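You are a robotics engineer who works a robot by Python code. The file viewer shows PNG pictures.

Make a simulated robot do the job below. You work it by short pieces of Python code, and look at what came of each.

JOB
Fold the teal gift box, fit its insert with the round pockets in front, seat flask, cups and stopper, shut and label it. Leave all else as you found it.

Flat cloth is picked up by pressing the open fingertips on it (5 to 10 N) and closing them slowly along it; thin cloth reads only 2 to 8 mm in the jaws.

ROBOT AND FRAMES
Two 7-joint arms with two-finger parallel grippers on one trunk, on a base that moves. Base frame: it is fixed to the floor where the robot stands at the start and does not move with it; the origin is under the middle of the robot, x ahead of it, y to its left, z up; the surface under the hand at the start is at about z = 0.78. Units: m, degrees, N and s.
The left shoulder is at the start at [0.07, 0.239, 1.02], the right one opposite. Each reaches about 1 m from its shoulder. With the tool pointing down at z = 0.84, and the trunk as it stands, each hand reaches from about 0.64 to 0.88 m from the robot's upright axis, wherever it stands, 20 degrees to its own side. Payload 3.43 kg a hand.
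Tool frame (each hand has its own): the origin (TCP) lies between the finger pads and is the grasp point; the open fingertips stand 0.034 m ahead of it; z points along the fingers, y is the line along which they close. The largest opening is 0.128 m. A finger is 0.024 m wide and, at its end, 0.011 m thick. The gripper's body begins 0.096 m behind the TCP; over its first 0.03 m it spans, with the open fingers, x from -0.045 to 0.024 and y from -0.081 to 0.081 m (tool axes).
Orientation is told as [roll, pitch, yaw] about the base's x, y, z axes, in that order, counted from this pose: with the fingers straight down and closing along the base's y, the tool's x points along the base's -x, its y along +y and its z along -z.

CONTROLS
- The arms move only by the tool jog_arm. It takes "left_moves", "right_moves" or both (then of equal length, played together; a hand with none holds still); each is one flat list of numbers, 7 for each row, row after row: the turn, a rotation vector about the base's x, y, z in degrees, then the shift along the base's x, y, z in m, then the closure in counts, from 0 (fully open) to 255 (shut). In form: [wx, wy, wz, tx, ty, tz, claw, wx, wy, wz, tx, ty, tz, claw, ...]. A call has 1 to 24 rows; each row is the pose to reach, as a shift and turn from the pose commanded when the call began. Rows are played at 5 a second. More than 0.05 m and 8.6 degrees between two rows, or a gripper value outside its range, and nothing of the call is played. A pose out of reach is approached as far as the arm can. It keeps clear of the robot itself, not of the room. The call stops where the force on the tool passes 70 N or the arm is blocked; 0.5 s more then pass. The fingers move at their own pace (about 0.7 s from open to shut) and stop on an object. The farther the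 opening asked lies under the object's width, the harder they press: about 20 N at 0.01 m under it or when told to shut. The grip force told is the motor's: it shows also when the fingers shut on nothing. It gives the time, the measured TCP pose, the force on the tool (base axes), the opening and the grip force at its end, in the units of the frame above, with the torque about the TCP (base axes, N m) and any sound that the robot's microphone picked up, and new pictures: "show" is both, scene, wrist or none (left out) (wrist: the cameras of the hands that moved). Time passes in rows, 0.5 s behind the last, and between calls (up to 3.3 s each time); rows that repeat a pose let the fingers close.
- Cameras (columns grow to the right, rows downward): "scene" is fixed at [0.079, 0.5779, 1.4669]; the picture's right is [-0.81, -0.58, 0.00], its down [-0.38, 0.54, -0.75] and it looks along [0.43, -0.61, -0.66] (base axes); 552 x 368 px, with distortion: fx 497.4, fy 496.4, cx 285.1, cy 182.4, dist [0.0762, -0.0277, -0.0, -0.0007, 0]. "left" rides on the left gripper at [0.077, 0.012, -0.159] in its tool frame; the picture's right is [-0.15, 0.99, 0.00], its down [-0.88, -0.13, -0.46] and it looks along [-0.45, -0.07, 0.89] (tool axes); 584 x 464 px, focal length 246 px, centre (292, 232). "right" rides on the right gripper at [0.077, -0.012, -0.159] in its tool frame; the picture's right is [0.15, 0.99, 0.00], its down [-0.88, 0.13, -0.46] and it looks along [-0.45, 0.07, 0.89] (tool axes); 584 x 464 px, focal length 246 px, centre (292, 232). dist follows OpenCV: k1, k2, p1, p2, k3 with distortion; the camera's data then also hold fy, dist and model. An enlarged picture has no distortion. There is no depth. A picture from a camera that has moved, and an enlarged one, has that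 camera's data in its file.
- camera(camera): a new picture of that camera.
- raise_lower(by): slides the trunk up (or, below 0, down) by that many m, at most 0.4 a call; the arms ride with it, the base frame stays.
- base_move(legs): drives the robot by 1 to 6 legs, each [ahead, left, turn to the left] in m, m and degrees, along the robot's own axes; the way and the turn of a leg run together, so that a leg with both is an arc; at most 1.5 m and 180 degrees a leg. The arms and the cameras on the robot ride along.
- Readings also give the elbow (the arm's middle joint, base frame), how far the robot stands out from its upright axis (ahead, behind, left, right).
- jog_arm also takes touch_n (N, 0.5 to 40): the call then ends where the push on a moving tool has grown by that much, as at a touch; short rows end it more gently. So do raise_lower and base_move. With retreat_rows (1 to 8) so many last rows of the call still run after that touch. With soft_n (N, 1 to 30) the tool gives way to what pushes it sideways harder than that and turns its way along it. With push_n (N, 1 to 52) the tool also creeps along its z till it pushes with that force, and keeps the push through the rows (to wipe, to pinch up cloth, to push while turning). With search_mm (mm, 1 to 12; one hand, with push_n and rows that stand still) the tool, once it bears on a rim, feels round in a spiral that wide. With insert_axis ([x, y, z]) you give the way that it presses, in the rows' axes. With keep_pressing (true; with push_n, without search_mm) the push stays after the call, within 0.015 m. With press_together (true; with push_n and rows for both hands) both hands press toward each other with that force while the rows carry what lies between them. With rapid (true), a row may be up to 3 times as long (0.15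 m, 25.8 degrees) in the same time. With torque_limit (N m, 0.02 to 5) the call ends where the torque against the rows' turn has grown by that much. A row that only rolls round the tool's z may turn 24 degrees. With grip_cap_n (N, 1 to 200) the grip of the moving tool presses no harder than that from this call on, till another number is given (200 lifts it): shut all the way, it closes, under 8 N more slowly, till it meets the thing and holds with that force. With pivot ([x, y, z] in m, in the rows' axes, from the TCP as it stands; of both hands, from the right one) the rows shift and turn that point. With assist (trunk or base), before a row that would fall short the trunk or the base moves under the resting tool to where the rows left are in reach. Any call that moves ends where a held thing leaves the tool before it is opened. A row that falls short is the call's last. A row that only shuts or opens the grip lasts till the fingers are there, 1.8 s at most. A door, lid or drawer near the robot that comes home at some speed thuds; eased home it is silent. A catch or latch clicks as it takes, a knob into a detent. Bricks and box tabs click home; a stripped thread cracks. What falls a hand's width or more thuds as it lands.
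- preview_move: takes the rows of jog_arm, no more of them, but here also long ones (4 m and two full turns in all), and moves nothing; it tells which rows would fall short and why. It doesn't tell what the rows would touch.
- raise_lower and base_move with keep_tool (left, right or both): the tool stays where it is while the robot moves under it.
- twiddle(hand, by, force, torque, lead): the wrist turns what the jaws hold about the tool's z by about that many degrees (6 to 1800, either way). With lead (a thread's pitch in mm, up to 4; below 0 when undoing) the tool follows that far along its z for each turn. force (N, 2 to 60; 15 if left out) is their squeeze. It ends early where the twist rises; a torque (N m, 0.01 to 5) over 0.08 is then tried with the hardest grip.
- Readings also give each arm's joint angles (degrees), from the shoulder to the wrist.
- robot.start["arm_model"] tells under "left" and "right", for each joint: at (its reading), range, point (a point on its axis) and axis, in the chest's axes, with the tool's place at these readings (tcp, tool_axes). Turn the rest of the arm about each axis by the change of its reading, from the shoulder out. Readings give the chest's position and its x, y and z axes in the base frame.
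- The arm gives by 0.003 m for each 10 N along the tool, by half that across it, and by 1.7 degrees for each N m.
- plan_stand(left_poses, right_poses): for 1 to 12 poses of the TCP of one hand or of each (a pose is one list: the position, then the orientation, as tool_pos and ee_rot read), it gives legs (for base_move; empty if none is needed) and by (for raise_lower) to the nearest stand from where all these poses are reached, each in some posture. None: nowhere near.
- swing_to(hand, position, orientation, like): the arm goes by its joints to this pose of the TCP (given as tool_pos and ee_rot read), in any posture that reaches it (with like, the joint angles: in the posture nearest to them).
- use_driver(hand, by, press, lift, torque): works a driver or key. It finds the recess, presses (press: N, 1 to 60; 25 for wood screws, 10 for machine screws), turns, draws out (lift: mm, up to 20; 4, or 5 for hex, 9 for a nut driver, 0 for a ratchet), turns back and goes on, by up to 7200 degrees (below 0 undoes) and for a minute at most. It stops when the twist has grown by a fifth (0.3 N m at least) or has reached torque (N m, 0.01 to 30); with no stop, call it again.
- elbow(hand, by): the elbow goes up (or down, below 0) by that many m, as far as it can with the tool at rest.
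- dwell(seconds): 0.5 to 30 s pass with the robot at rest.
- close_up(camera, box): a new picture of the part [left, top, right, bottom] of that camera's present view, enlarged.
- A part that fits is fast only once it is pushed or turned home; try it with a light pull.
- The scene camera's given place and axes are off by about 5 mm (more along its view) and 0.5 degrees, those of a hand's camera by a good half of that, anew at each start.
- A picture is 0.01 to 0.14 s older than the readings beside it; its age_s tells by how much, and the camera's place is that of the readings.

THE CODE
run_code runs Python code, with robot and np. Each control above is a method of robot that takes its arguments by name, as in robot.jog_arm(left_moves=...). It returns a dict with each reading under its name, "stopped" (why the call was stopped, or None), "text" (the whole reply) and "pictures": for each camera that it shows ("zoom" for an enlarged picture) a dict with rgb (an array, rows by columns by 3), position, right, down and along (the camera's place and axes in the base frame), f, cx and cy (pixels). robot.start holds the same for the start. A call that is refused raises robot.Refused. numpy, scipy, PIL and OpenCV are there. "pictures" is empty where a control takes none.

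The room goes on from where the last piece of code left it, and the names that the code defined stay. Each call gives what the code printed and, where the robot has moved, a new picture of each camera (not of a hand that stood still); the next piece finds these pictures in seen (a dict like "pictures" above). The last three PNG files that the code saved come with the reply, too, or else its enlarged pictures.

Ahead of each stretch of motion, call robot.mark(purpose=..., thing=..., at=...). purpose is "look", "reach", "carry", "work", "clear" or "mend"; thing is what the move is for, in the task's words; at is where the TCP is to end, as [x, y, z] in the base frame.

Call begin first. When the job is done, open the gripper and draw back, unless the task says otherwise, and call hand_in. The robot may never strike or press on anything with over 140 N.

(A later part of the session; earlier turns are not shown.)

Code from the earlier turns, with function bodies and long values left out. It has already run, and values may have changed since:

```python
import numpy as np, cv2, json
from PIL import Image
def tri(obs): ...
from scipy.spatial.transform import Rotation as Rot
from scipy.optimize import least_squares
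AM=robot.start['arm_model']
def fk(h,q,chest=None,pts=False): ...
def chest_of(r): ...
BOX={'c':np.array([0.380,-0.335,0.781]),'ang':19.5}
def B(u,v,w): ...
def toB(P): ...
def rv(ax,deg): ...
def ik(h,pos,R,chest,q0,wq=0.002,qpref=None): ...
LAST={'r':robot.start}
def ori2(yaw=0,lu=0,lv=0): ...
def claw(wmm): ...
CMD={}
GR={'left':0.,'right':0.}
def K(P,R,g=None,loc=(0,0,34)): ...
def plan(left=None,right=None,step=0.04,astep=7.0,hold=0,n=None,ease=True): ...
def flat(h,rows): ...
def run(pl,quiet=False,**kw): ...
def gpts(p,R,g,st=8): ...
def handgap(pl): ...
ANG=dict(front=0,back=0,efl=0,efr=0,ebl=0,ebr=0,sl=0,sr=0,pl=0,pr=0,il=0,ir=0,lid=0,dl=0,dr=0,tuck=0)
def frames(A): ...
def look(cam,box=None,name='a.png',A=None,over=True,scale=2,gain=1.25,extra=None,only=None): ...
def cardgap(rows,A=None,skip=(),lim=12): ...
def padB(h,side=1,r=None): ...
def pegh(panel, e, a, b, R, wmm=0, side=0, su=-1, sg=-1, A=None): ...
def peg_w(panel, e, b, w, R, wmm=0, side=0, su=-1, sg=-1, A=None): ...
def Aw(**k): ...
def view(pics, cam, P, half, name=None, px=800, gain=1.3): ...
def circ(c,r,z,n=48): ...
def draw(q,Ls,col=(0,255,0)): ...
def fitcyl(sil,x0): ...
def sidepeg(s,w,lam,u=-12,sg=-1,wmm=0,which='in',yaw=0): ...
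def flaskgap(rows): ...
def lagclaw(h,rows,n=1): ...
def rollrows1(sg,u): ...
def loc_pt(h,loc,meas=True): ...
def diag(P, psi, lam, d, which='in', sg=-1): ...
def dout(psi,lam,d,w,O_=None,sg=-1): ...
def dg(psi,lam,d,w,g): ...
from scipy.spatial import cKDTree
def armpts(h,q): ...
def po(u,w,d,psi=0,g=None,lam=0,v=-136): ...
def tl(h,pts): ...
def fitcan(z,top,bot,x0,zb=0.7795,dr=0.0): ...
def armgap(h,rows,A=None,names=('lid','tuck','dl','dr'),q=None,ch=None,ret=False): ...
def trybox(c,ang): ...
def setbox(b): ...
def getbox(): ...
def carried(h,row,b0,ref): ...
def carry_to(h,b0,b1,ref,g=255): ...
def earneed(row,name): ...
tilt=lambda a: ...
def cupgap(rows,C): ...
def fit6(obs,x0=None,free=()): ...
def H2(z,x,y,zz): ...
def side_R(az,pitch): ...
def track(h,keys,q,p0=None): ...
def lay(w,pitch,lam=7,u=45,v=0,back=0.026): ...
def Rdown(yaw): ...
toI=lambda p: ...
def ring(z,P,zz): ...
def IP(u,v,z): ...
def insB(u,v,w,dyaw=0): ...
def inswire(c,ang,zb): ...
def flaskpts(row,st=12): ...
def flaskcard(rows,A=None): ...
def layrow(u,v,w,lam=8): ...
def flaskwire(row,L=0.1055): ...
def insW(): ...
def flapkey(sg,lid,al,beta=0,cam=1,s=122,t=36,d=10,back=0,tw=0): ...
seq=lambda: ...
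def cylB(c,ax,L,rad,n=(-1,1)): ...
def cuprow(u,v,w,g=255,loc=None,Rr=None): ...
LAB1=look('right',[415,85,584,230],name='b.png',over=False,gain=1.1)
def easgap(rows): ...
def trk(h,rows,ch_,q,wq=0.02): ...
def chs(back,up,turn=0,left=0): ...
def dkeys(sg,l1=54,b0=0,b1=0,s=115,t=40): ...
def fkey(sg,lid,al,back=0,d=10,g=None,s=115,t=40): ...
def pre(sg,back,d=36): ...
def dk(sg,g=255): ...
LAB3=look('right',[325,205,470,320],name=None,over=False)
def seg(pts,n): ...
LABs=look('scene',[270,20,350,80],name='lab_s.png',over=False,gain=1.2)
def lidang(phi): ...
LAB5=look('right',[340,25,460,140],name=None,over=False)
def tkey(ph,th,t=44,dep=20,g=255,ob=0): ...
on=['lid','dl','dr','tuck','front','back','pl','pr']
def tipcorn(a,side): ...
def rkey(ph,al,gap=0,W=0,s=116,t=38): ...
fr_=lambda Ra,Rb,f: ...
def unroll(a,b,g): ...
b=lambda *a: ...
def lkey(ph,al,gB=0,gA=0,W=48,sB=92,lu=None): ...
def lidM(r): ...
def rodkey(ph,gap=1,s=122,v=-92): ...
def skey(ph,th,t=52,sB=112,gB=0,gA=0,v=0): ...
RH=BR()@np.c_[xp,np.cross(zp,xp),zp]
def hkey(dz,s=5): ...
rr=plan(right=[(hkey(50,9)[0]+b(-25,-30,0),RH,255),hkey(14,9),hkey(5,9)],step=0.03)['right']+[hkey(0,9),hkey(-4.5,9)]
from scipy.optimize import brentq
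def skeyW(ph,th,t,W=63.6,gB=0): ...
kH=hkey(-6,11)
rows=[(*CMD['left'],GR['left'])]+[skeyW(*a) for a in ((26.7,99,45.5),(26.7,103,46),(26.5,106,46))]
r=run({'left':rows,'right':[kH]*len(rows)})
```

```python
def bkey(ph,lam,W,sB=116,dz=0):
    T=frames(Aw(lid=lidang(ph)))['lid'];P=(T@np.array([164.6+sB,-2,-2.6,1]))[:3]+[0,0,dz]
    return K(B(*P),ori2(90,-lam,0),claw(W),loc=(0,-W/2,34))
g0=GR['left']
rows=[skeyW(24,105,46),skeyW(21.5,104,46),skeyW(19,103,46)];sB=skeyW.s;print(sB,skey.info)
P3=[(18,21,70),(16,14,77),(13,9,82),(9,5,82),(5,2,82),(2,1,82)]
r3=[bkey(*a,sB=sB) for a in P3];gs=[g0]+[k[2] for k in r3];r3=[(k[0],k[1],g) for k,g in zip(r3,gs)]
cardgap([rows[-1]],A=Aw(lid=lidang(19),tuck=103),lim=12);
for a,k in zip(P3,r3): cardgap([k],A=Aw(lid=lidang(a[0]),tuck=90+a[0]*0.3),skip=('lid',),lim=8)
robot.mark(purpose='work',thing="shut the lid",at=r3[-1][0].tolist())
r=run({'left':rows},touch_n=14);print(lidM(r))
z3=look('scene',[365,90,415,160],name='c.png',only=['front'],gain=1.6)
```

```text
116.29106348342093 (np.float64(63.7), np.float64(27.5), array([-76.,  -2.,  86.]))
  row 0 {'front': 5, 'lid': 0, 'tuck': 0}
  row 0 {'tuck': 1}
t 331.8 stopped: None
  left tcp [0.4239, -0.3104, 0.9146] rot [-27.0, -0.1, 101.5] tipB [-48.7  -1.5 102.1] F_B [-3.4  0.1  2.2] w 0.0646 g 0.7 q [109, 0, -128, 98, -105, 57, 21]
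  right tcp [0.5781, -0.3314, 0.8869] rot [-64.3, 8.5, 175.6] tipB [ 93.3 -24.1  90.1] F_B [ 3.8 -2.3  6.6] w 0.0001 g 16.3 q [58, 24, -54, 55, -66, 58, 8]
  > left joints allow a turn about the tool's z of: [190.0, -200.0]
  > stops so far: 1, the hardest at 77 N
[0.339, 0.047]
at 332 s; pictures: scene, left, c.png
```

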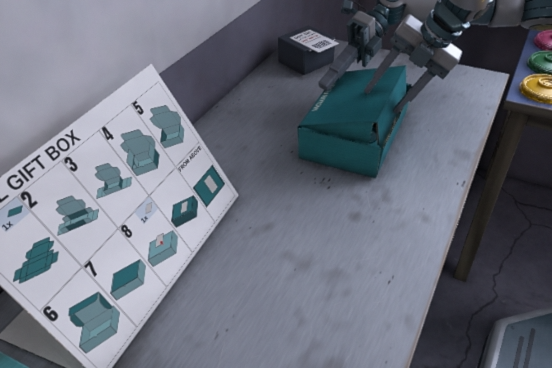

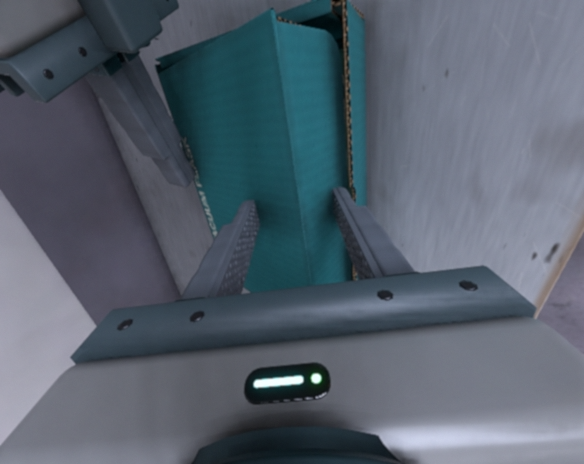

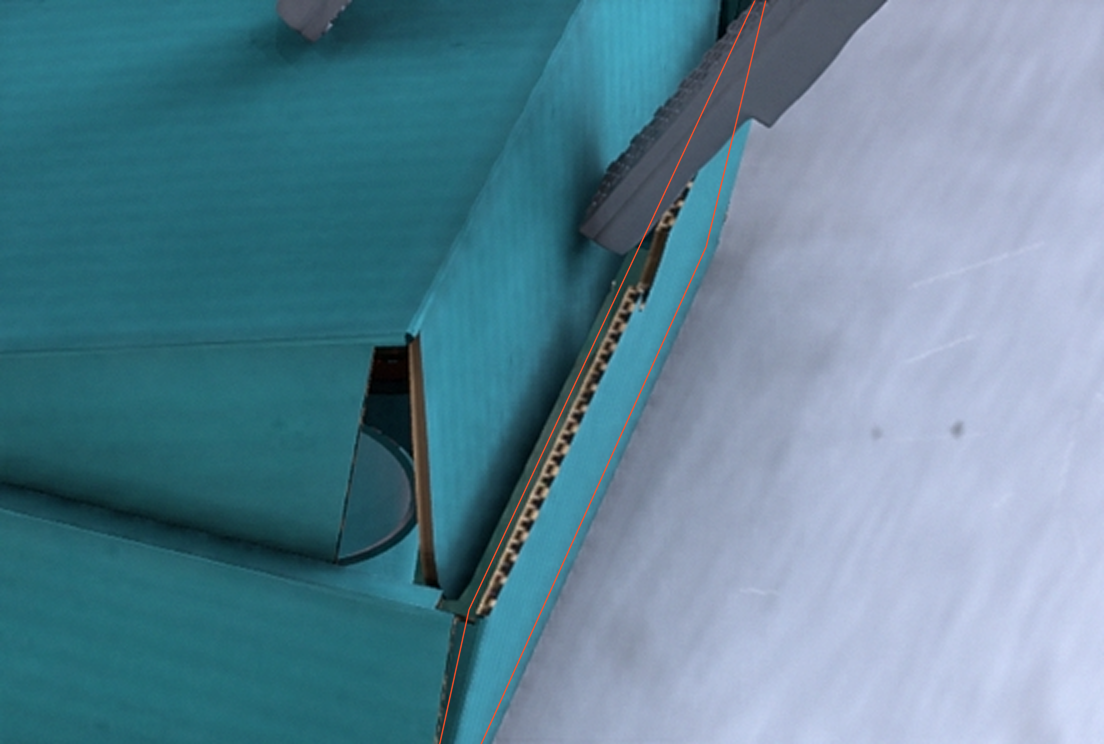

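```python
P3=[(18,22,68),(16,15,75),(13,9,81),(9,5,81),(5,2,81),(2,1,81),(0,1,81),(-2,2,81),(-4,3,81)]
r3=[bkey(*a,sB=sB) for a in P3]
r=run({'left':r3},touch_n=14);print(lidM(r),padB('left',-1))
ANG.update(lid=lidang(0),tuck=88)
zS=look('scene',[285,40,445,195],name='c.png',only=on,gain=1.5)
zL=look('left',[100,0,460,300],name='b.png',over=False,gain=1.5)
```

```text
t 334.1 stopped: None
  left tcp [0.4195, -0.3117, 0.8885] rot [-3.6, 0.0, 101.4] tipB [-66.6  -2.   72.4] F_B [-0.6  0.5 10.8] w 0.0816 g 0.3 q [100, 3, -120, 80, -78, 62, -11]
  right tcp [0.5761, -0.3297, 0.8856] rot [-64.1, 8.1, 175.5] tipB [ 91.6 -22.1  88.7] F_B [ 1.8 -1.2  3.1] w 0.0001 g 15.7 q [58, 24, -54, 56, -66, 57, 8]
  > left joints allow a turn about the tool's z of: [160.0, -200.0]
  > stops so far: 1, the hardest at 77 N
[1.199, 0.105] [-25.84814756  -2.07170135  74.92894443]
at 334 s; pictures: scene, left, c.png, b.png
```

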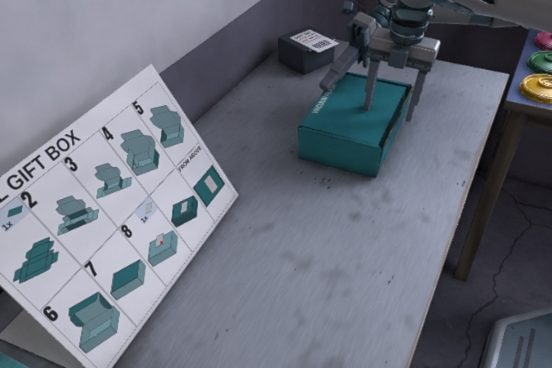

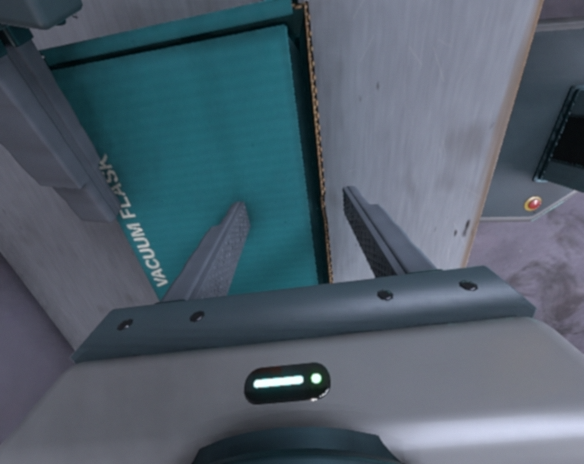

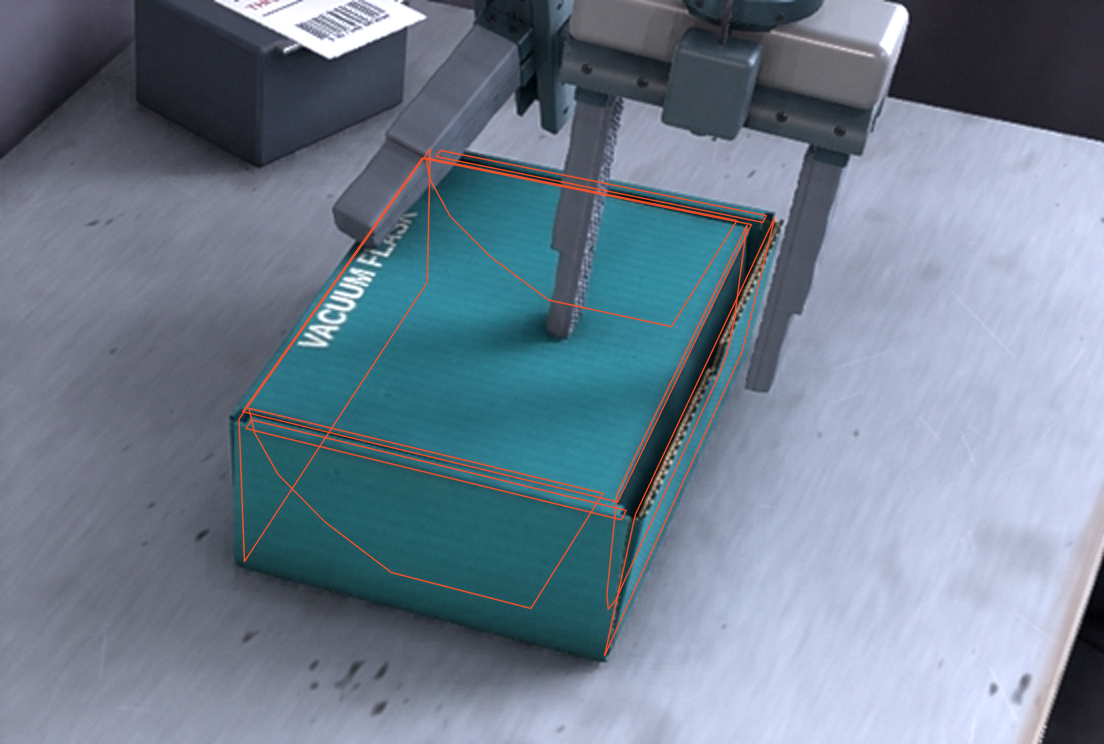

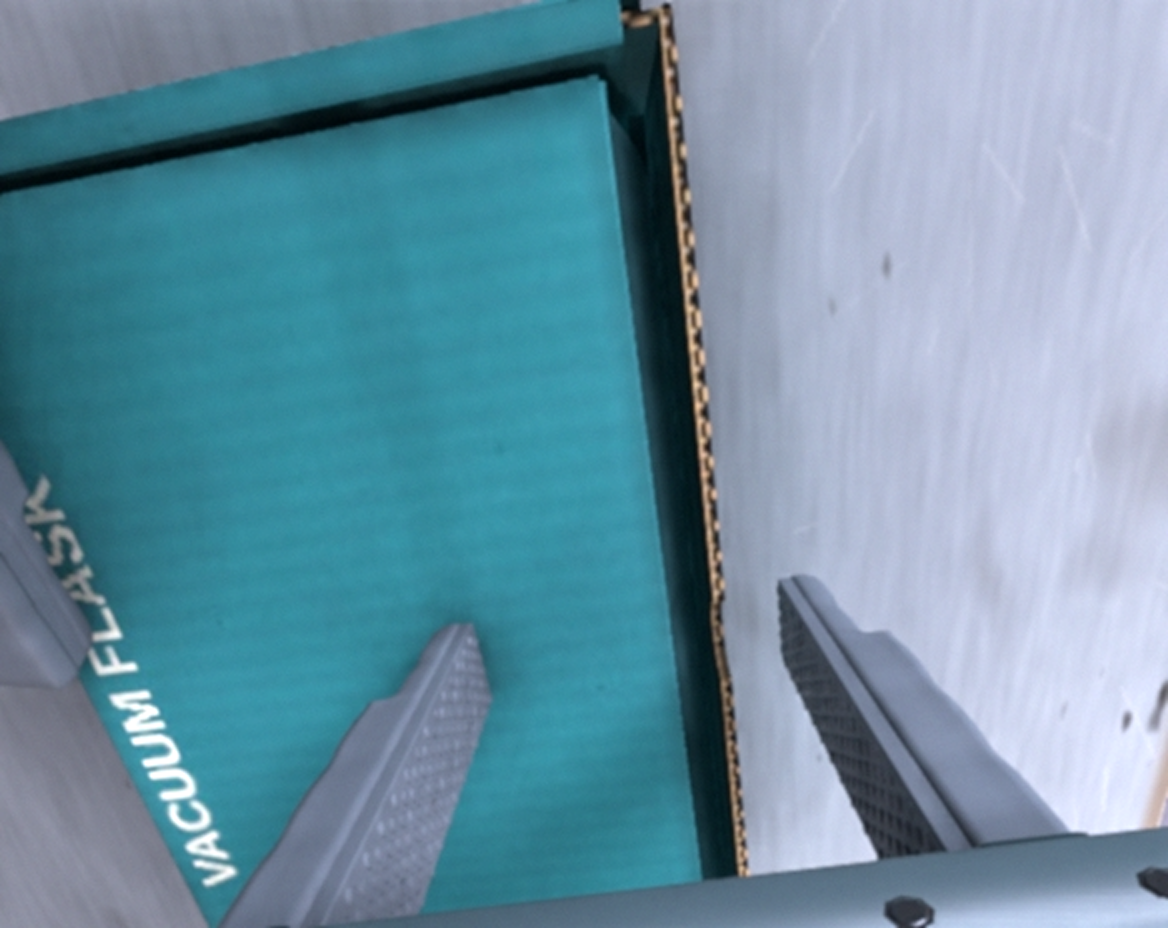

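```python
pL,RL=CMD['left'];pR,RR_=CMD['right']
pl={'left':[(pL+[0,0,d],RL,GR['left']) for d in (0.006,0.013,0.021,0.032)],'right':[(pR+b(0,-v,d),RR_,255) for v,d in ((0,5),(3,12),(12,22),(25,32))]}
robot.mark(purpose='clear',thing="the shut lid",at=pl['left'][-1][0].tolist())
r=run(pl);print(lidM(r))
zS=look('scene',[285,40,445,195],name='c.png',only=on,gain=1.5)
zR=look('right',[150,100,584,330],name='a.png',only=on,gain=1.7)
```

```text
t 335.5 stopped: None
  left tcp [0.4212, -0.312, 0.9154] rot [-2.9, 0.0, 101.5] tipB [-65.4  -2.6  99.2] F_B [ 0.1 -0.3 -0.4] w 0.0812 g 0.0 q [102, 4, -118, 81, -75, 65, -13]
  right tcp [0.5818, -0.3541, 0.9145] rot [-63.9, 7.9, 175.8] tipB [ 92.1 -47.1 117.5] F_B [ 0.1 -0.4 -0.2] w 0.0001 g 16.1 q [60, 26, -54, 57, -66, 60, 10]
  > left joints allow a turn about the tool's z of: [160.0, -200.0]
  > right joints allow a turn about the tool's z of: [170.0, -180.0]
  > stops so far: 1, the hardest at 77 N
[-0.033, 0.009]
at 335 s; pictures: scene, right, left, c.png, a.png
```

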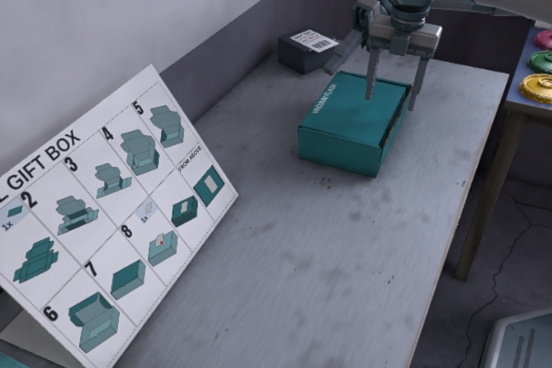

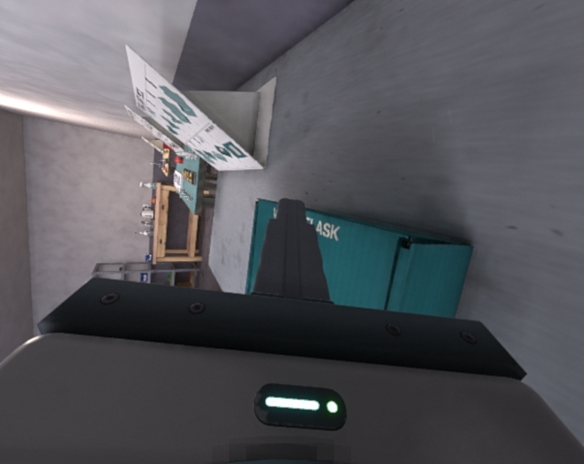

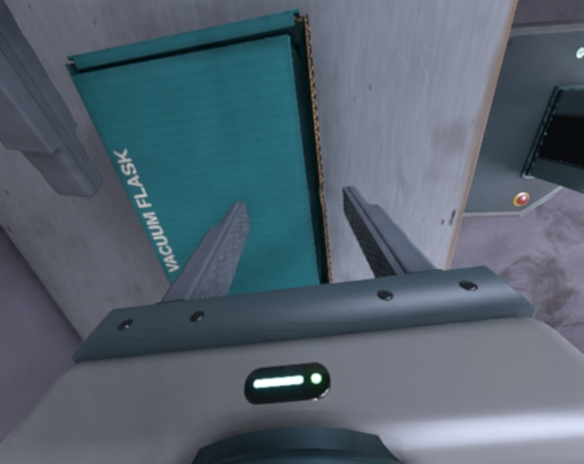

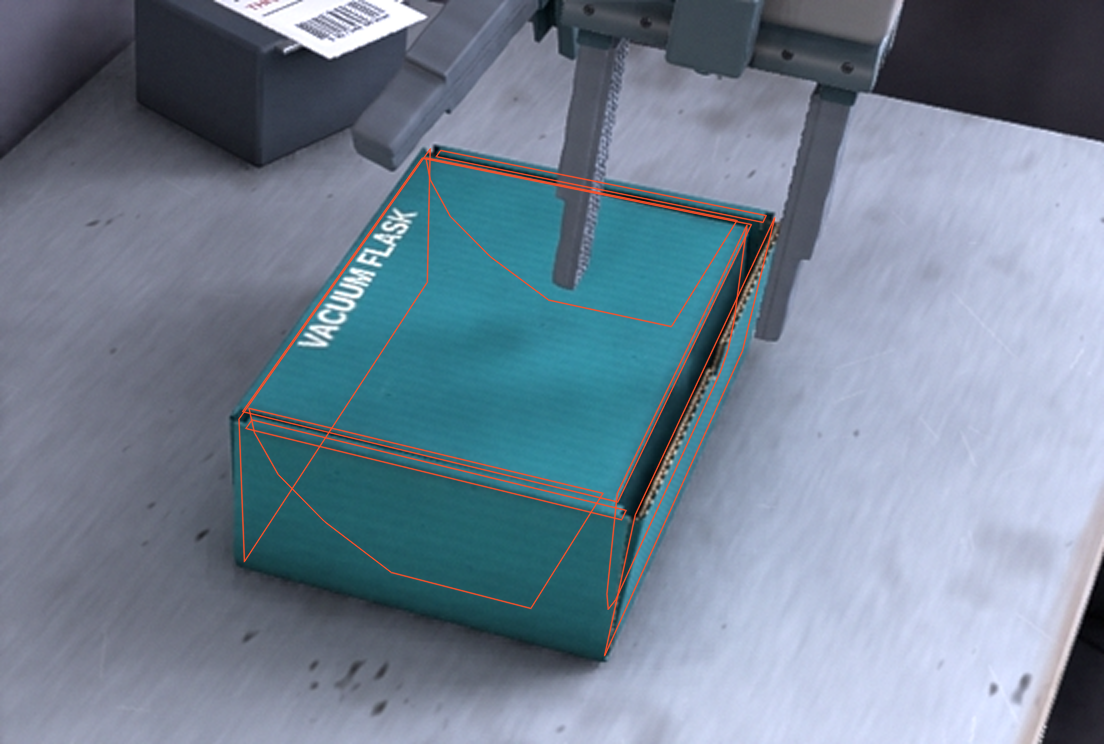

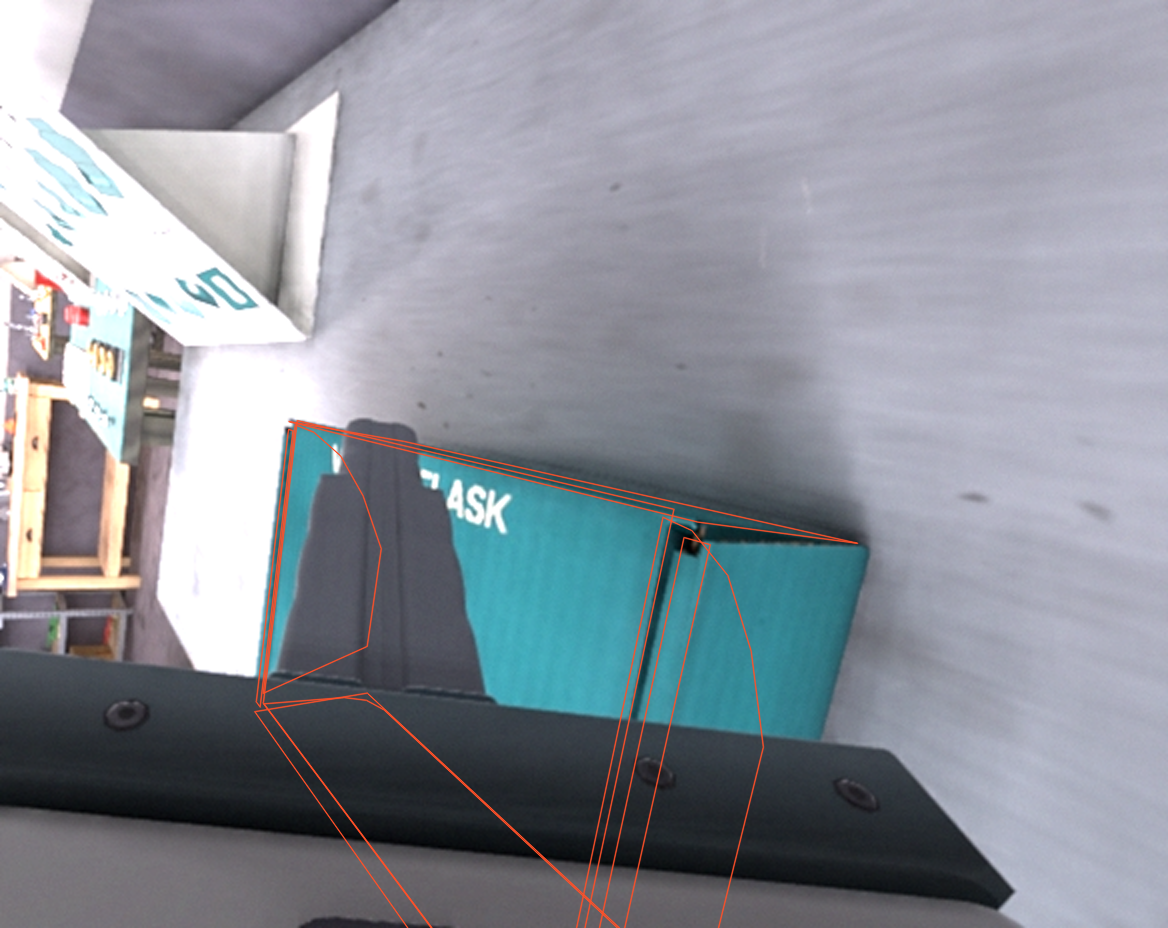

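```python
def sv(z,name,gain=1.1): Image.fromarray(cv2.resize(np.clip(np.asarray(z['rgb'])*gain,0,255).astype(np.uint8),None,fx=2,fy=2,interpolation=cv2.INTER_CUBIC)).save(name)
sv(LABs,'a.png');sv(LAB5,'b.png');sv(LAB3,'c.png')
```

```text
at 335 s; pictures: a.png, b.png, c.png
```

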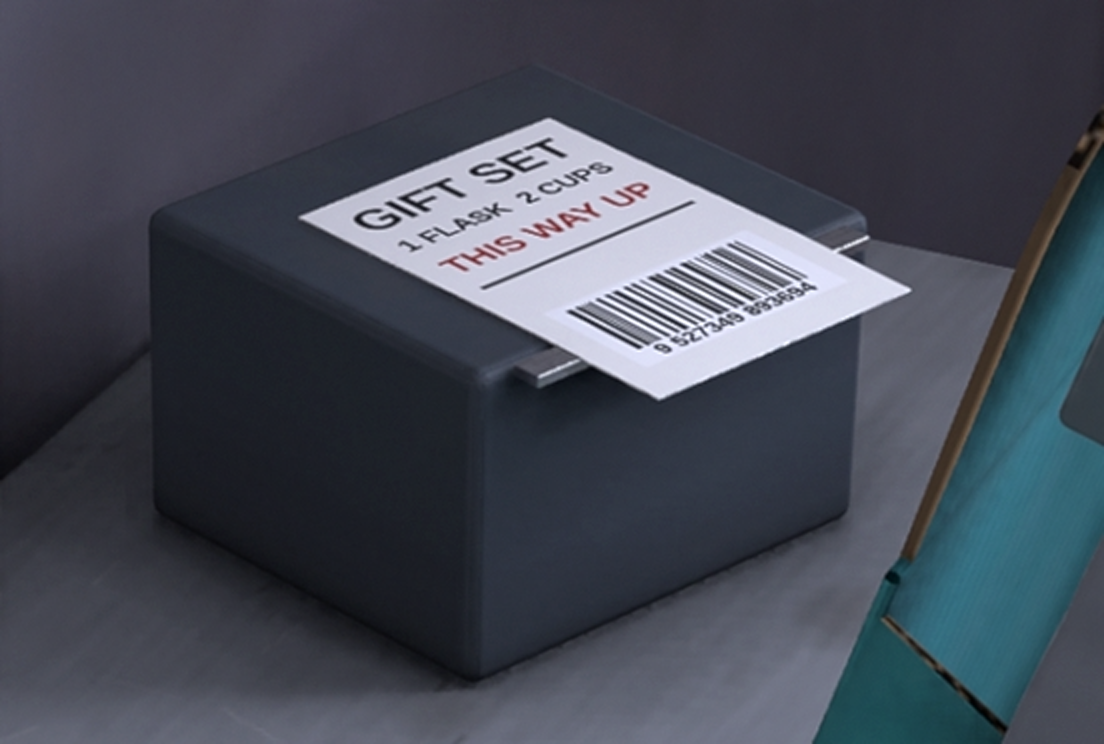

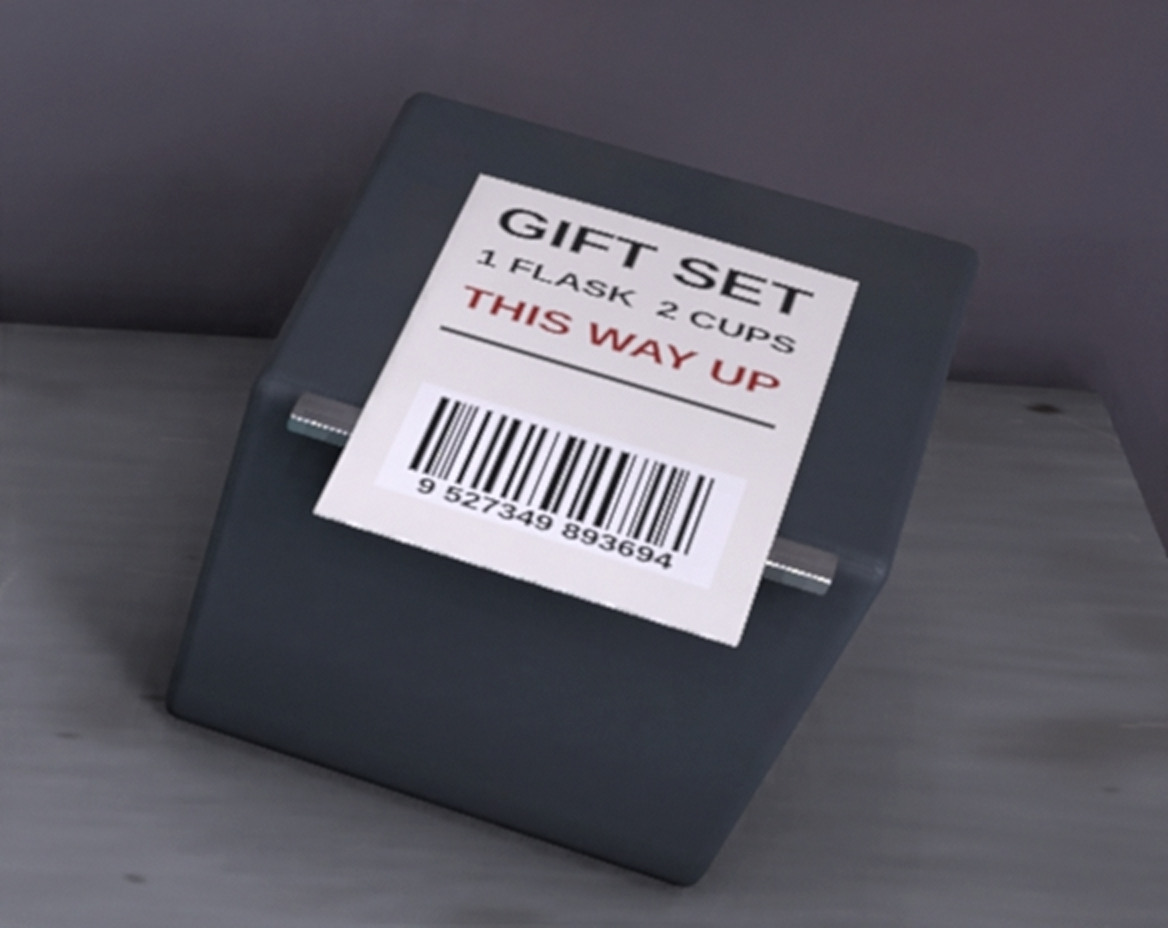

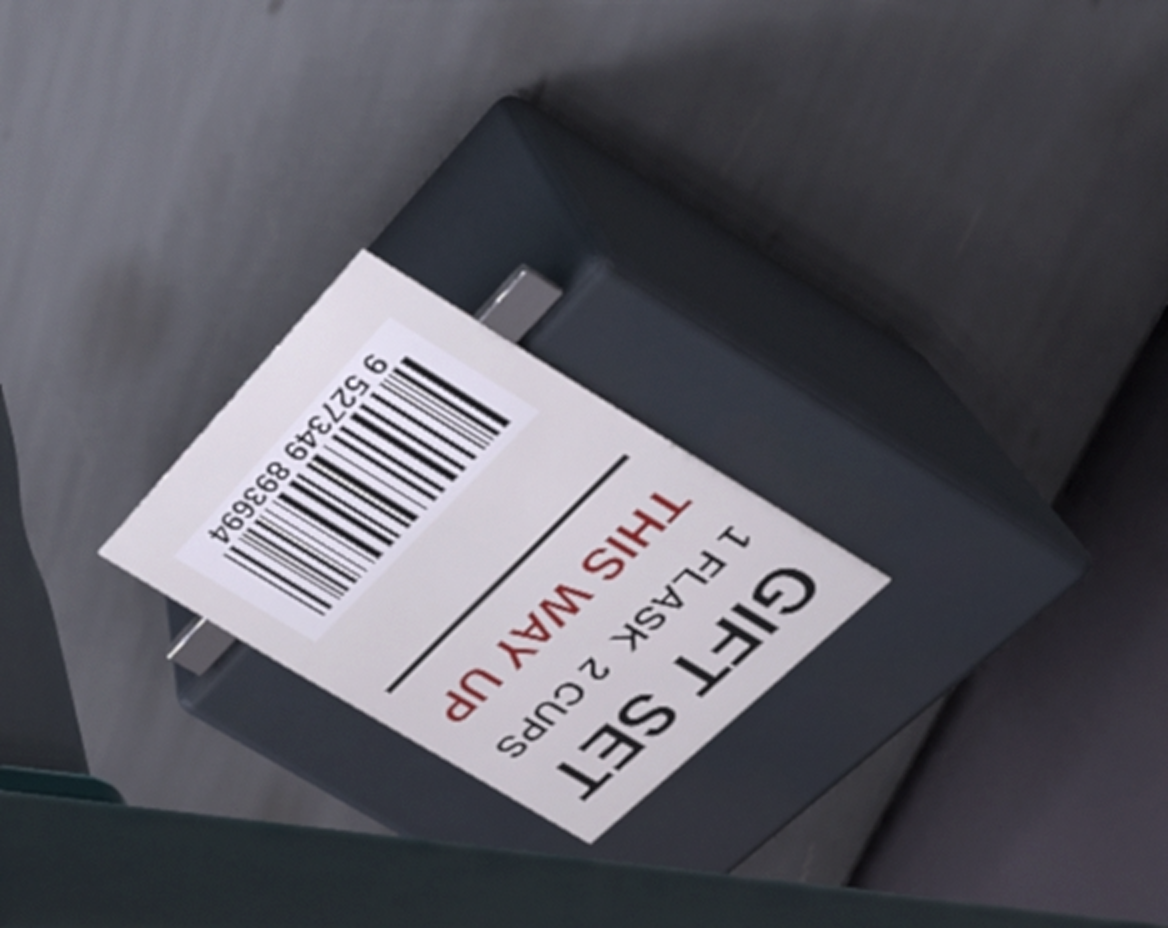

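```python
V=[LAB1,LABs,LAB5,LAB3]
PT={'FL':[(608,67),(660,400),(314,514),(364,249)],'FR':[(270,467),(911,290),(737,646),(99,552)],'BL':[(1023,430),(300,217),(480,174),(890,579)],'BR':[(675,765),(550,118),(858,282),(591,843)],
'barL':[(753,83),(537,376),(291,415),(524,267)],'barR':[(308,587),(869,238),(831,584),(168,657)]}
LC={}
for k,P in PT.items():
    X,e=tri([(z,x/2,y/2) for z,(x,y) in zip(V,P)]);LC[k]=X;print(k,X.round(4),np.round(np.array(e)*1000,1))
cL=np.mean([LC[k] for k in ('FL','FR','BL','BR')],0);d=(LC['BL']+LC['BR']-LC['FL']-LC['FR'])/2;w_=(LC['FL']+LC['BL']-LC['FR']-LC['BR'])/2
print(cL,np.linalg.norm(d),np.linalg.norm(w_),np.degrees(np.arctan2(d[1],d[0])),np.degrees(np.arctan2(w_[1],w_[0]))-90,d,w_)
dl_=d/np.linalg.norm(d);print('overhang past the lip',((LC['barL']+LC['barR'])/2-(LC['FL']+LC['FR'])/2)@dl_)
print(toB(cL),toB((LC['FL']+LC['FR'])/2),LAST['r']['chest position'],LAST['r']['robot x, y, heading'])
# label place on the sheet's plan view
Hh=cv2.getPerspectiveTransform(np.float32([(153,270),(809,195),(971,658),(363,727)]),np.float32([(88,134.6),(88,-134.6),(-88,-134.6),(-88,134.6)]))
print(cv2.perspectiveTransform(np.float32([[(471,324),(655,302),(770,603),(594,622)]]),Hh))
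```

```text
FL [ 0.7006 -0.4726  0.8529] [1.1 0.5 0.5 1.3]
FR [ 0.6824 -0.5465  0.853 ] [0.9 0.5 0.5 1. ]
BL [ 0.8113 -0.5001  0.8541] [0.9 0.8 0.2 1.2]
BR [ 0.7933 -0.5741  0.8541] [0.9 0.8 0.2 1. ]
barL [ 0.7268 -0.4669  0.8528] [0.8 0.8 0.1 1. ]
barR [ 0.7031 -0.5642  0.8525] [0.8 0.6 0.2 1.2]
[ 0.74690518 -0.52331423  0.85350983] 0.11418769963943272 0.07612425478547574 -13.94871483031676 -13.715324349482543 [ 0.11081448 -0.02752382  0.00119233] [ 1.80489075e-02  7.39536275e-02 -9.43053916e-06]
overhang past the lip 0.02419771374943696
[ 209.86031788 -274.70668425   71.30982676] [ 158.31633188 -250.15938742   70.71366208] [-0.2195, -0.3319, 1.2104] [-0.2234, -0.3302, 5.9]
[[[ 56.953403  18.617142]
  [ 57.29906  -58.07972 ]
  [-57.673862 -58.23698 ]
  [-57.28992   18.523024]]]
at 335 s; pictures: none, as the robot has not moved
```

```python
ANG.update(lid=lidang(-1),tuck=86,dl=88,dr=88)
LYAW=-13.85;LF=np.array([0.6915,-0.50955,0.8529]);ld=np.array([np.cos(np.radians(LYAW)),np.sin(np.radians(LYAW)),0]);lw=np.array([-ld[1],ld[0],0])
def labR(yaw,beta): return rv('w',yaw)@rv('v',beta)          # label axes: along (far end), left, up; far end down by beta
def handL(psi):
    z=np.array([np.cos(np.radians(psi)),np.sin(np.radians(psi)),0]);x=np.array([z[1],-z[0],0]);return np.c_[x,np.cross(z,x),z]
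PSI=18;DEP=14.5
def gkey(F,yaw,beta,back=0,g=255,up=0):
    Rl=labR(yaw,beta);R=Rl@handL(PSI);return K(F+Rl[:,0]*DEP/1000-R[:,2]*back/1000+[0,0,up/1000],R,g)
DP=np.array([LF+ld*a+lw*c+[0,0,-h] for a in np.r_[0.024,np.linspace(0.032,0.15,14)] for c in np.linspace(-0.06,0.06,13) for h in (np.linspace(0.0005,0.07,9) if a>0.03 else [0.0005,0.003])]);DT=cKDTree(DP)
def dgap(rows): return [round(DT.query(gpts(*k[:3],st=4))[0].min()*1000) for k in rows]
def tgap(rows): return [round((gpts(*k[:3])[:,2].min()-0.7795)*1000) for k in rows]
BETA=11
Gk=gkey(LF-ld*0*0.001,LYAW,BETA,g=claw(26));Gpre=gkey(LF,LYAW,BETA,back=36,g=claw(26),up=-4)
print(dgap([Gpre,Gk]),tgap([Gpre,Gk]));cardgap([Gpre,Gk],lim=40)
RR_=CMD['right'][1]
kr=[K(B(95,-150,135),fr_(RR_,Gpre[1],0.3),claw(10)),K(B(112,-245,110),fr_(RR_,Gpre[1],0.75),claw(26)),Gpre]
rr=plan(right=kr)['right'];print(len(rr),dgap(rr),tgap(rr));cardgap(rr,lim=25)
Pk=gkey(B(-56,-19.8,78+114*np.sin(np.radians(BETA))),BOX['ang'],BETA)
ch0=chest_of(LAST['r'])
CMD0=CMD['right'];CMD['right']=Gk[:2]
rc=plan(right=[gkey(LF+[0,0,0.06],LYAW,BETA),(Pk[0]+[0,0,0.04],Pk[1],255),Pk],step=0.06)['right'];CMD['right']=CMD0
for x in trk('right',rr[1::2]+[Gk]+rc,ch0,LAST['r']['right_joint angles']):
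    P=fk('right',x[0],ch0,True)[2];print(x[0].round().astype(int),round(x[1]),'elbow',P[3].round(2),'wristB',toB(P[5]).round())
print(tgap([Pk]));cardgap([Pk],lim=20)
```

```text
[39, 11] [16, 13]
13 [119, 121, 130, 123, 112, 101, 90, 80, 70, 60, 51, 44, 39] [100, 99, 100, 100, 91, 84, 76, 69, 63, 51, 36, 23, 16]
[ 55  33 -52  66 -67  49  17] 0 elbow [ 0.21 -0.74  1.01] wristB [ -32. -308.  231.]
[ 51  40 -51  77 -71  35  29] 0 elbow [ 0.17 -0.79  1.01] wristB [ -80. -336.  225.]
[ 47  44 -54  83 -89  19  52] 0 elbow [ 0.15 -0.81  1.  ] wristB [-113. -329.  202.]
[  32   34  -29   87 -127   26   77] 0 elbow [ 0.11 -0.77  0.92] wristB [-136. -314.  181.]
[  25   20  -12   88 -150   31   85] 0 elbow [ 0.08 -0.68  0.86] wristB [-144. -283.  157.]
[  25   -3   11   85 -163   31   68] 0 elbow [ 0.07 -0.52  0.84] wristB [-132. -232.  126.]
[  31   -9   19   75 -163   27   59] 0 elbow [ 0.11 -0.48  0.86] wristB [ -92. -224.  117.]
[  35  -15   29   79 -163   34   49] 0 elbow [ 0.12 -0.44  0.88] wristB [ -92. -224.  152.]
[  34  -20   32   88 -163   42   44] 0 elbow [ 0.11 -0.4   0.89] wristB [-117. -210.  178.]
[  26  -20   24   97 -161   47   49] 0 elbow [ 0.06 -0.41  0.86] wristB [-158. -188.  180.]
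[  19  -18   16  105 -160   50   54] 0 elbow [ 0.02 -0.42  0.83] wristB [-198. -165.  181.]
[  13  -16    9  112 -159   52   58] 0 elbow [-0.02 -0.44  0.82] wristB [-236. -141.  183.]
[   8  -14    2  118 -158   54   61] 0 elbow [-0.05 -0.45  0.8 ] wristB [-272. -118.  185.]
[   4  -12   -2  120 -156   52   62] 0 elbow [-0.08 -0.46  0.8 ] wristB [-294. -103.  173.]
[   2  -10   -3  117 -155   47   61] 0 elbow [-0.09 -0.48  0.79] wristB [-294. -103.  146.]
[42]
  row 0 {'front': 11, 'lid': 10, 'tuck': 12}
at 335 s; pictures: none, as the robot has not moved
```

```python
def sols(h,k,ch_,seeds):
    out=[]
    for q in seeds:
        x=ik(h,k[0],k[1],ch_,q,wq=0.02)
        if x[1]<0.001 and x[2]<0.5: out.append((x[0].round().astype(int).tolist(),round(x[3]),fk(h,x[0],ch_,True)[2][3].round(2).tolist()))
    return out
seeds=[[j1,j2,j3,85,j5,j6,j7] for (j1,j2,j3) in ((60,35,-60),(45,30,-40)) for (j5,j6,j7) in ((-160,40,80),(20,-40,-100),(-20,-40,-100),(150,40,120))]
for nm,k in (('pick',Gk),('place',Pk)):
    print(nm)
    for s in sols('right',k,ch0,seeds): print('  ',s)
print(AM['right']['range'])
t=robot.preview_move(right_moves=flat('right',rr+[Gk]))['text'];print(t[-500:])
```

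```text
pick
   ([31, -9, 19, 75, -163, 26, 59], 1, [0.11, -0.48, 0.86])
   ([29, 7, -7, 75, -4, -24, -73], 30, [0.11, -0.59, 0.86])
   ([30, 12, -14, 75, -11, -25, -59], 35, [0.11, -0.62, 0.86])
   ([35, 22, -34, 75, 158, 29, 153], 6, [0.14, -0.68, 0.9])
   ([31, -9, 19, 75, -163, 27, 59], 1, [0.11, -0.48, 0.86])
   ([29, 4, -2, 75, 0, -24, -81], 27, [0.11, -0.57, 0.85])
   ([29, 8, -9, 75, -6, -24, -69], 31, [0.11, -0.6, 0.86])
   ([33, 19, -27, 75, 161, 27, 143], 3, [0.13, -0.66, 0.88])
place
   ([4, 2, -13, 117, -163, 42, 81], 1, [-0.07, -0.56, 0.79])
   ([9, 15, -27, 117, 3, -39, -71], 27, [-0.03, -0.65, 0.8])
   ([13, 22, -34, 117, -4, -39, -57], 27, [-0.0, -0.69, 0.82])
   ([25, 33, -53, 117, 161, 43, 152], 3, [0.06, -0.75, 0.88])
   ([4, 2, -13, 117, -163, 42, 81], 1, [-0.07, -0.56, 0.79])
   ([7, 11, -22, 117, 8, -39, -81], 27, [-0.04, -0.62, 0.79])
   ([10, 17, -29, 117, 1, -39, -68], 27, [-0.02, -0.66, 0.81])
   ([23, 31, -50, 117, 163, 42, 148], 1, [0.05, -0.75, 0.87])
[[-66.0, 170.0], [-23.0, 147.0], [-147.0, 147.0], [2.0, 144.0], [-164.0, 164.0], [-115.0, 115.0], [-172.0, 172.0]]
every row is in reach
at 335 s; pictures: scene
```

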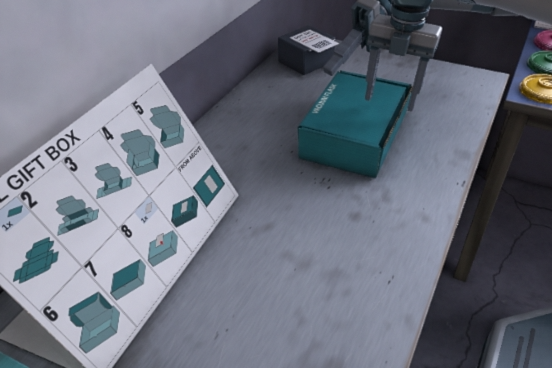

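```python
def ikE(h,k,ch_,q0,ez):
    rg=np.array(AM[h]['range']);lo,hi=rg[:,0]+1,rg[:,1]-1
    def f(q):
        t,Rt,P,_=fk(h,q,ch_,True);return np.r_[(t-k[0])*100,Rot.from_matrix(Rt@k[1].T).as_rotvec()*20,(P[3][2]-ez)*20]
    r=least_squares(f,np.clip(q0,lo+1,hi-1),bounds=(lo,hi),max_nfev=80);return r.x.round().astype(int).tolist(),round(float(np.abs(r.fun).max()),2)
def pick(psi,pitch=11,back=0,g=255,up=0,dep=None,lat=None):
    dep=np.interp(psi,[18,60],[14.5,10]) if dep is None else dep;lat=np.interp(psi,[18,60],[0,-16]) if lat is None else lat
    R=rv('w',LYAW+psi)@rv('v',pitch)@handL(0);return K(LF+(ld*dep+lw*lat)/1000-R[:,2]*back/1000+[0,0,up/1000],R,g)
def place(psi,beta=11,dep=None,lat=None,up=0):
    dep=np.interp(psi,[18,60],[14.5,10]) if dep is None else dep;lat=np.interp(psi,[18,60],[0,-16]) if lat is None else lat
    Rl=labR(BOX['ang'],beta);far=B(57,-19.8,78+up);return K(far+Rl@np.array([dep-114,lat,0])/1000,Rl@handL(psi),255)
for psi in (30,40,50,60):
    for ez in (0.95,1.02):
        print(psi,ez,'pick',ikE('right',pick(psi),ch0,[50,35,-50,70,-110,35,50],ez),'pre',ikE('right',pick(psi,back=36),ch0,[50,35,-50,70,-110,35,50],ez),'place',ikE('right',place(psi),ch0,[40,45,-50,110,-120,45,70],ez))
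```

```text
30 0.95 pick ([35, 26, -30, 73, -163, 17, 111], 0.87) pre ([30, 29, -27, 82, -163, 21, 111], 1.11) place ([21, 35, -42, 113, -163, 25, 119], 1.42)
30 1.02 pick ([38, 30, -37, 72, -163, 16, 117], 1.9) pre ([33, 33, -34, 81, -163, 20, 117], 2.11) place ([24, 37, -46, 113, -163, 24, 123], 2.46)
40 0.95 pick ([41, 34, -45, 68, -121, 7, 81], 0.0) pre ([38, 39, -44, 77, -143, 8, 105], 0.0) place ([32, 43, -57, 108, -163, 10, 130], 0.19)
40 1.02 pick ([55, 41, -76, 68, -65, -10, 46], 0.0) pre ([43, 42, -54, 76, -163, 6, 131], 0.87) place ([35, 45, -60, 108, -163, 9, 133], 1.29)
50 0.95 pick ([42, 32, -37, 60, -64, 22, 17], 0.0) pre ([38, 38, -37, 68, -66, 20, 23], 0.0) place ([34, 44, -56, 101, -60, 11, 29], 0.0)
50 1.02 pick ([55, 40, -73, 60, 11, 13, -34], 0.0) pre ([52, 45, -69, 68, 9, 11, -33], 0.0) place ([51, 49, -82, 101, 48, 9, -70], 0.0)
60 0.95 pick ([44, 26, -19, 46, -71, 46, 7], 0.0) pre ([41, 32, -26, 54, -63, 42, 9], 0.0) place ([36, 42, -53, 92, -41, 28, 11], 0.0)
60 1.02 pick ([56, 37, -69, 46, -11, 33, -17], 0.0) pre ([53, 42, -66, 54, -14, 31, -15], 0.0) place ([52, 47, -80, 92, 2, 23, -23], 0.0)
at 335 s; pictures: none, as the robot has not moved
```

```python
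PSI=58
Gpre=pick(PSI,13,back=40,g=claw(26),up=-7);Gk=pick(PSI,13,g=claw(26),up=-2)
print(dgap([Gpre,Gk]),tgap([Gpre,Gk]))
kr=[K(B(112,-190,130),fr_(RR_,Gpre[1],0.45),claw(14)),K(B(128,-285,100),fr_(RR_,Gpre[1],0.85),claw(26)),Gpre]
rr=plan(right=kr)['right'];print(len(rr),dgap(rr),tgap(rr));cardgap(rr,lim=25)
LH=K(B(36,-20,150),ori2(90,0,0),255)
rl=plan(left=[K(B(-45,-5,135),ori2(90,-2,0),claw(50)),LH],n=len(rr))['left'];cardgap(rl,lim=20);print(handgap({'left':rl,'right':rr}))
for x in trk('right',rr+[Gk],ch0,LAST['r']['right_joint angles'])[1::2]:
    P=fk('right',x[0],ch0,True)[2];print(x[0].round().astype(int),round(x[1]),'elbow',P[3].round(2),'wrist',P[5].round(2))
t=robot.preview_move(left_moves=flat('left',rl),right_moves=flat('right',rr))['text'];print(t[-300:])
```

```text
[27, 11] [26, 22]
8 [114, 108, 103, 88, 62, 37, 27, 27] [99, 97, 96, 93, 77, 61, 40, 26]
[67, 92, 121, 149, 181, 213, 231, 237]
[ 57  31 -50  58 -63  56  10] 0 elbow [ 0.22 -0.73  1.02] wrist [ 0.54 -0.63  1.01]
[ 53  36 -45  59 -61  51  12] 0 elbow [ 0.19 -0.76  1.01] wrist [ 0.52 -0.69  1.  ]
[ 48  38 -40  57 -58  43  11] 0 elbow [ 0.17 -0.78  0.99] wrist [ 0.5  -0.74  0.96]
[ 42  37 -37  58 -57  34  11] 0 elbow [ 0.15 -0.78  0.97] wrist [ 0.48 -0.74  0.92]
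every row is in reach
at 335 s; pictures: scene
```

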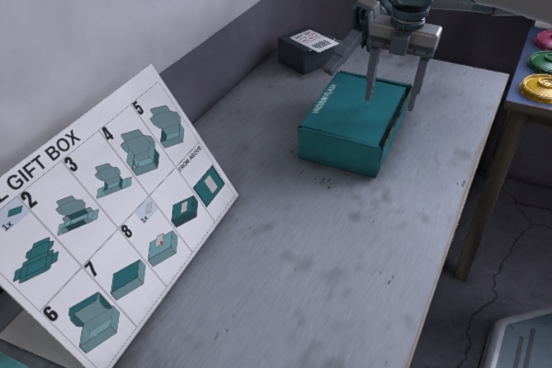

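```python
robot.mark(purpose='reach',thing='label',at=Gpre[0].tolist())
r=run({'left':rl,'right':rr});print(r['right_elbow'])
LW=[np.array([LC[k] for k in ('FL','FR','BR','BL')])]
zR=look('right',[190,60,400,260],name='a.png',over=False,extra=LW,gain=1.4)
zL=look('left',[60,0,500,290],name='b.png',only=on,gain=1.4)
```

```text
t 338.3 stopped: None
  left tcp [0.5267, -0.3078, 0.9671] rot [0.0, -0.4, 101.4] tipB [ 37.1 -19.3 150.9] F_B [ 0.3 -0.4 -0.1] w 0.0127 g 0.2 q [98, -6, -113, 44, -68, 80, -38]
  right tcp [0.6452, -0.576, 0.8628] rot [-76.3, 0.1, 134.1] tipB [ 127.5 -288.2   72.5] F_B [-0.6  1.4 -0.2] w 0.0265 g 0.0 q [42, 38, -39, 61, -57, 32, 13]
  > left joints allow a turn about the tool's z of: [130.0, -220.0]
  > right joints allow a turn about the tool's z of: [230.0, -190.0]
  > stops so far: 1, the hardest at 77 N
[0.1422, -0.7854, 0.9678]
at 339 s; pictures: scene, right, left, a.png, b.png
```

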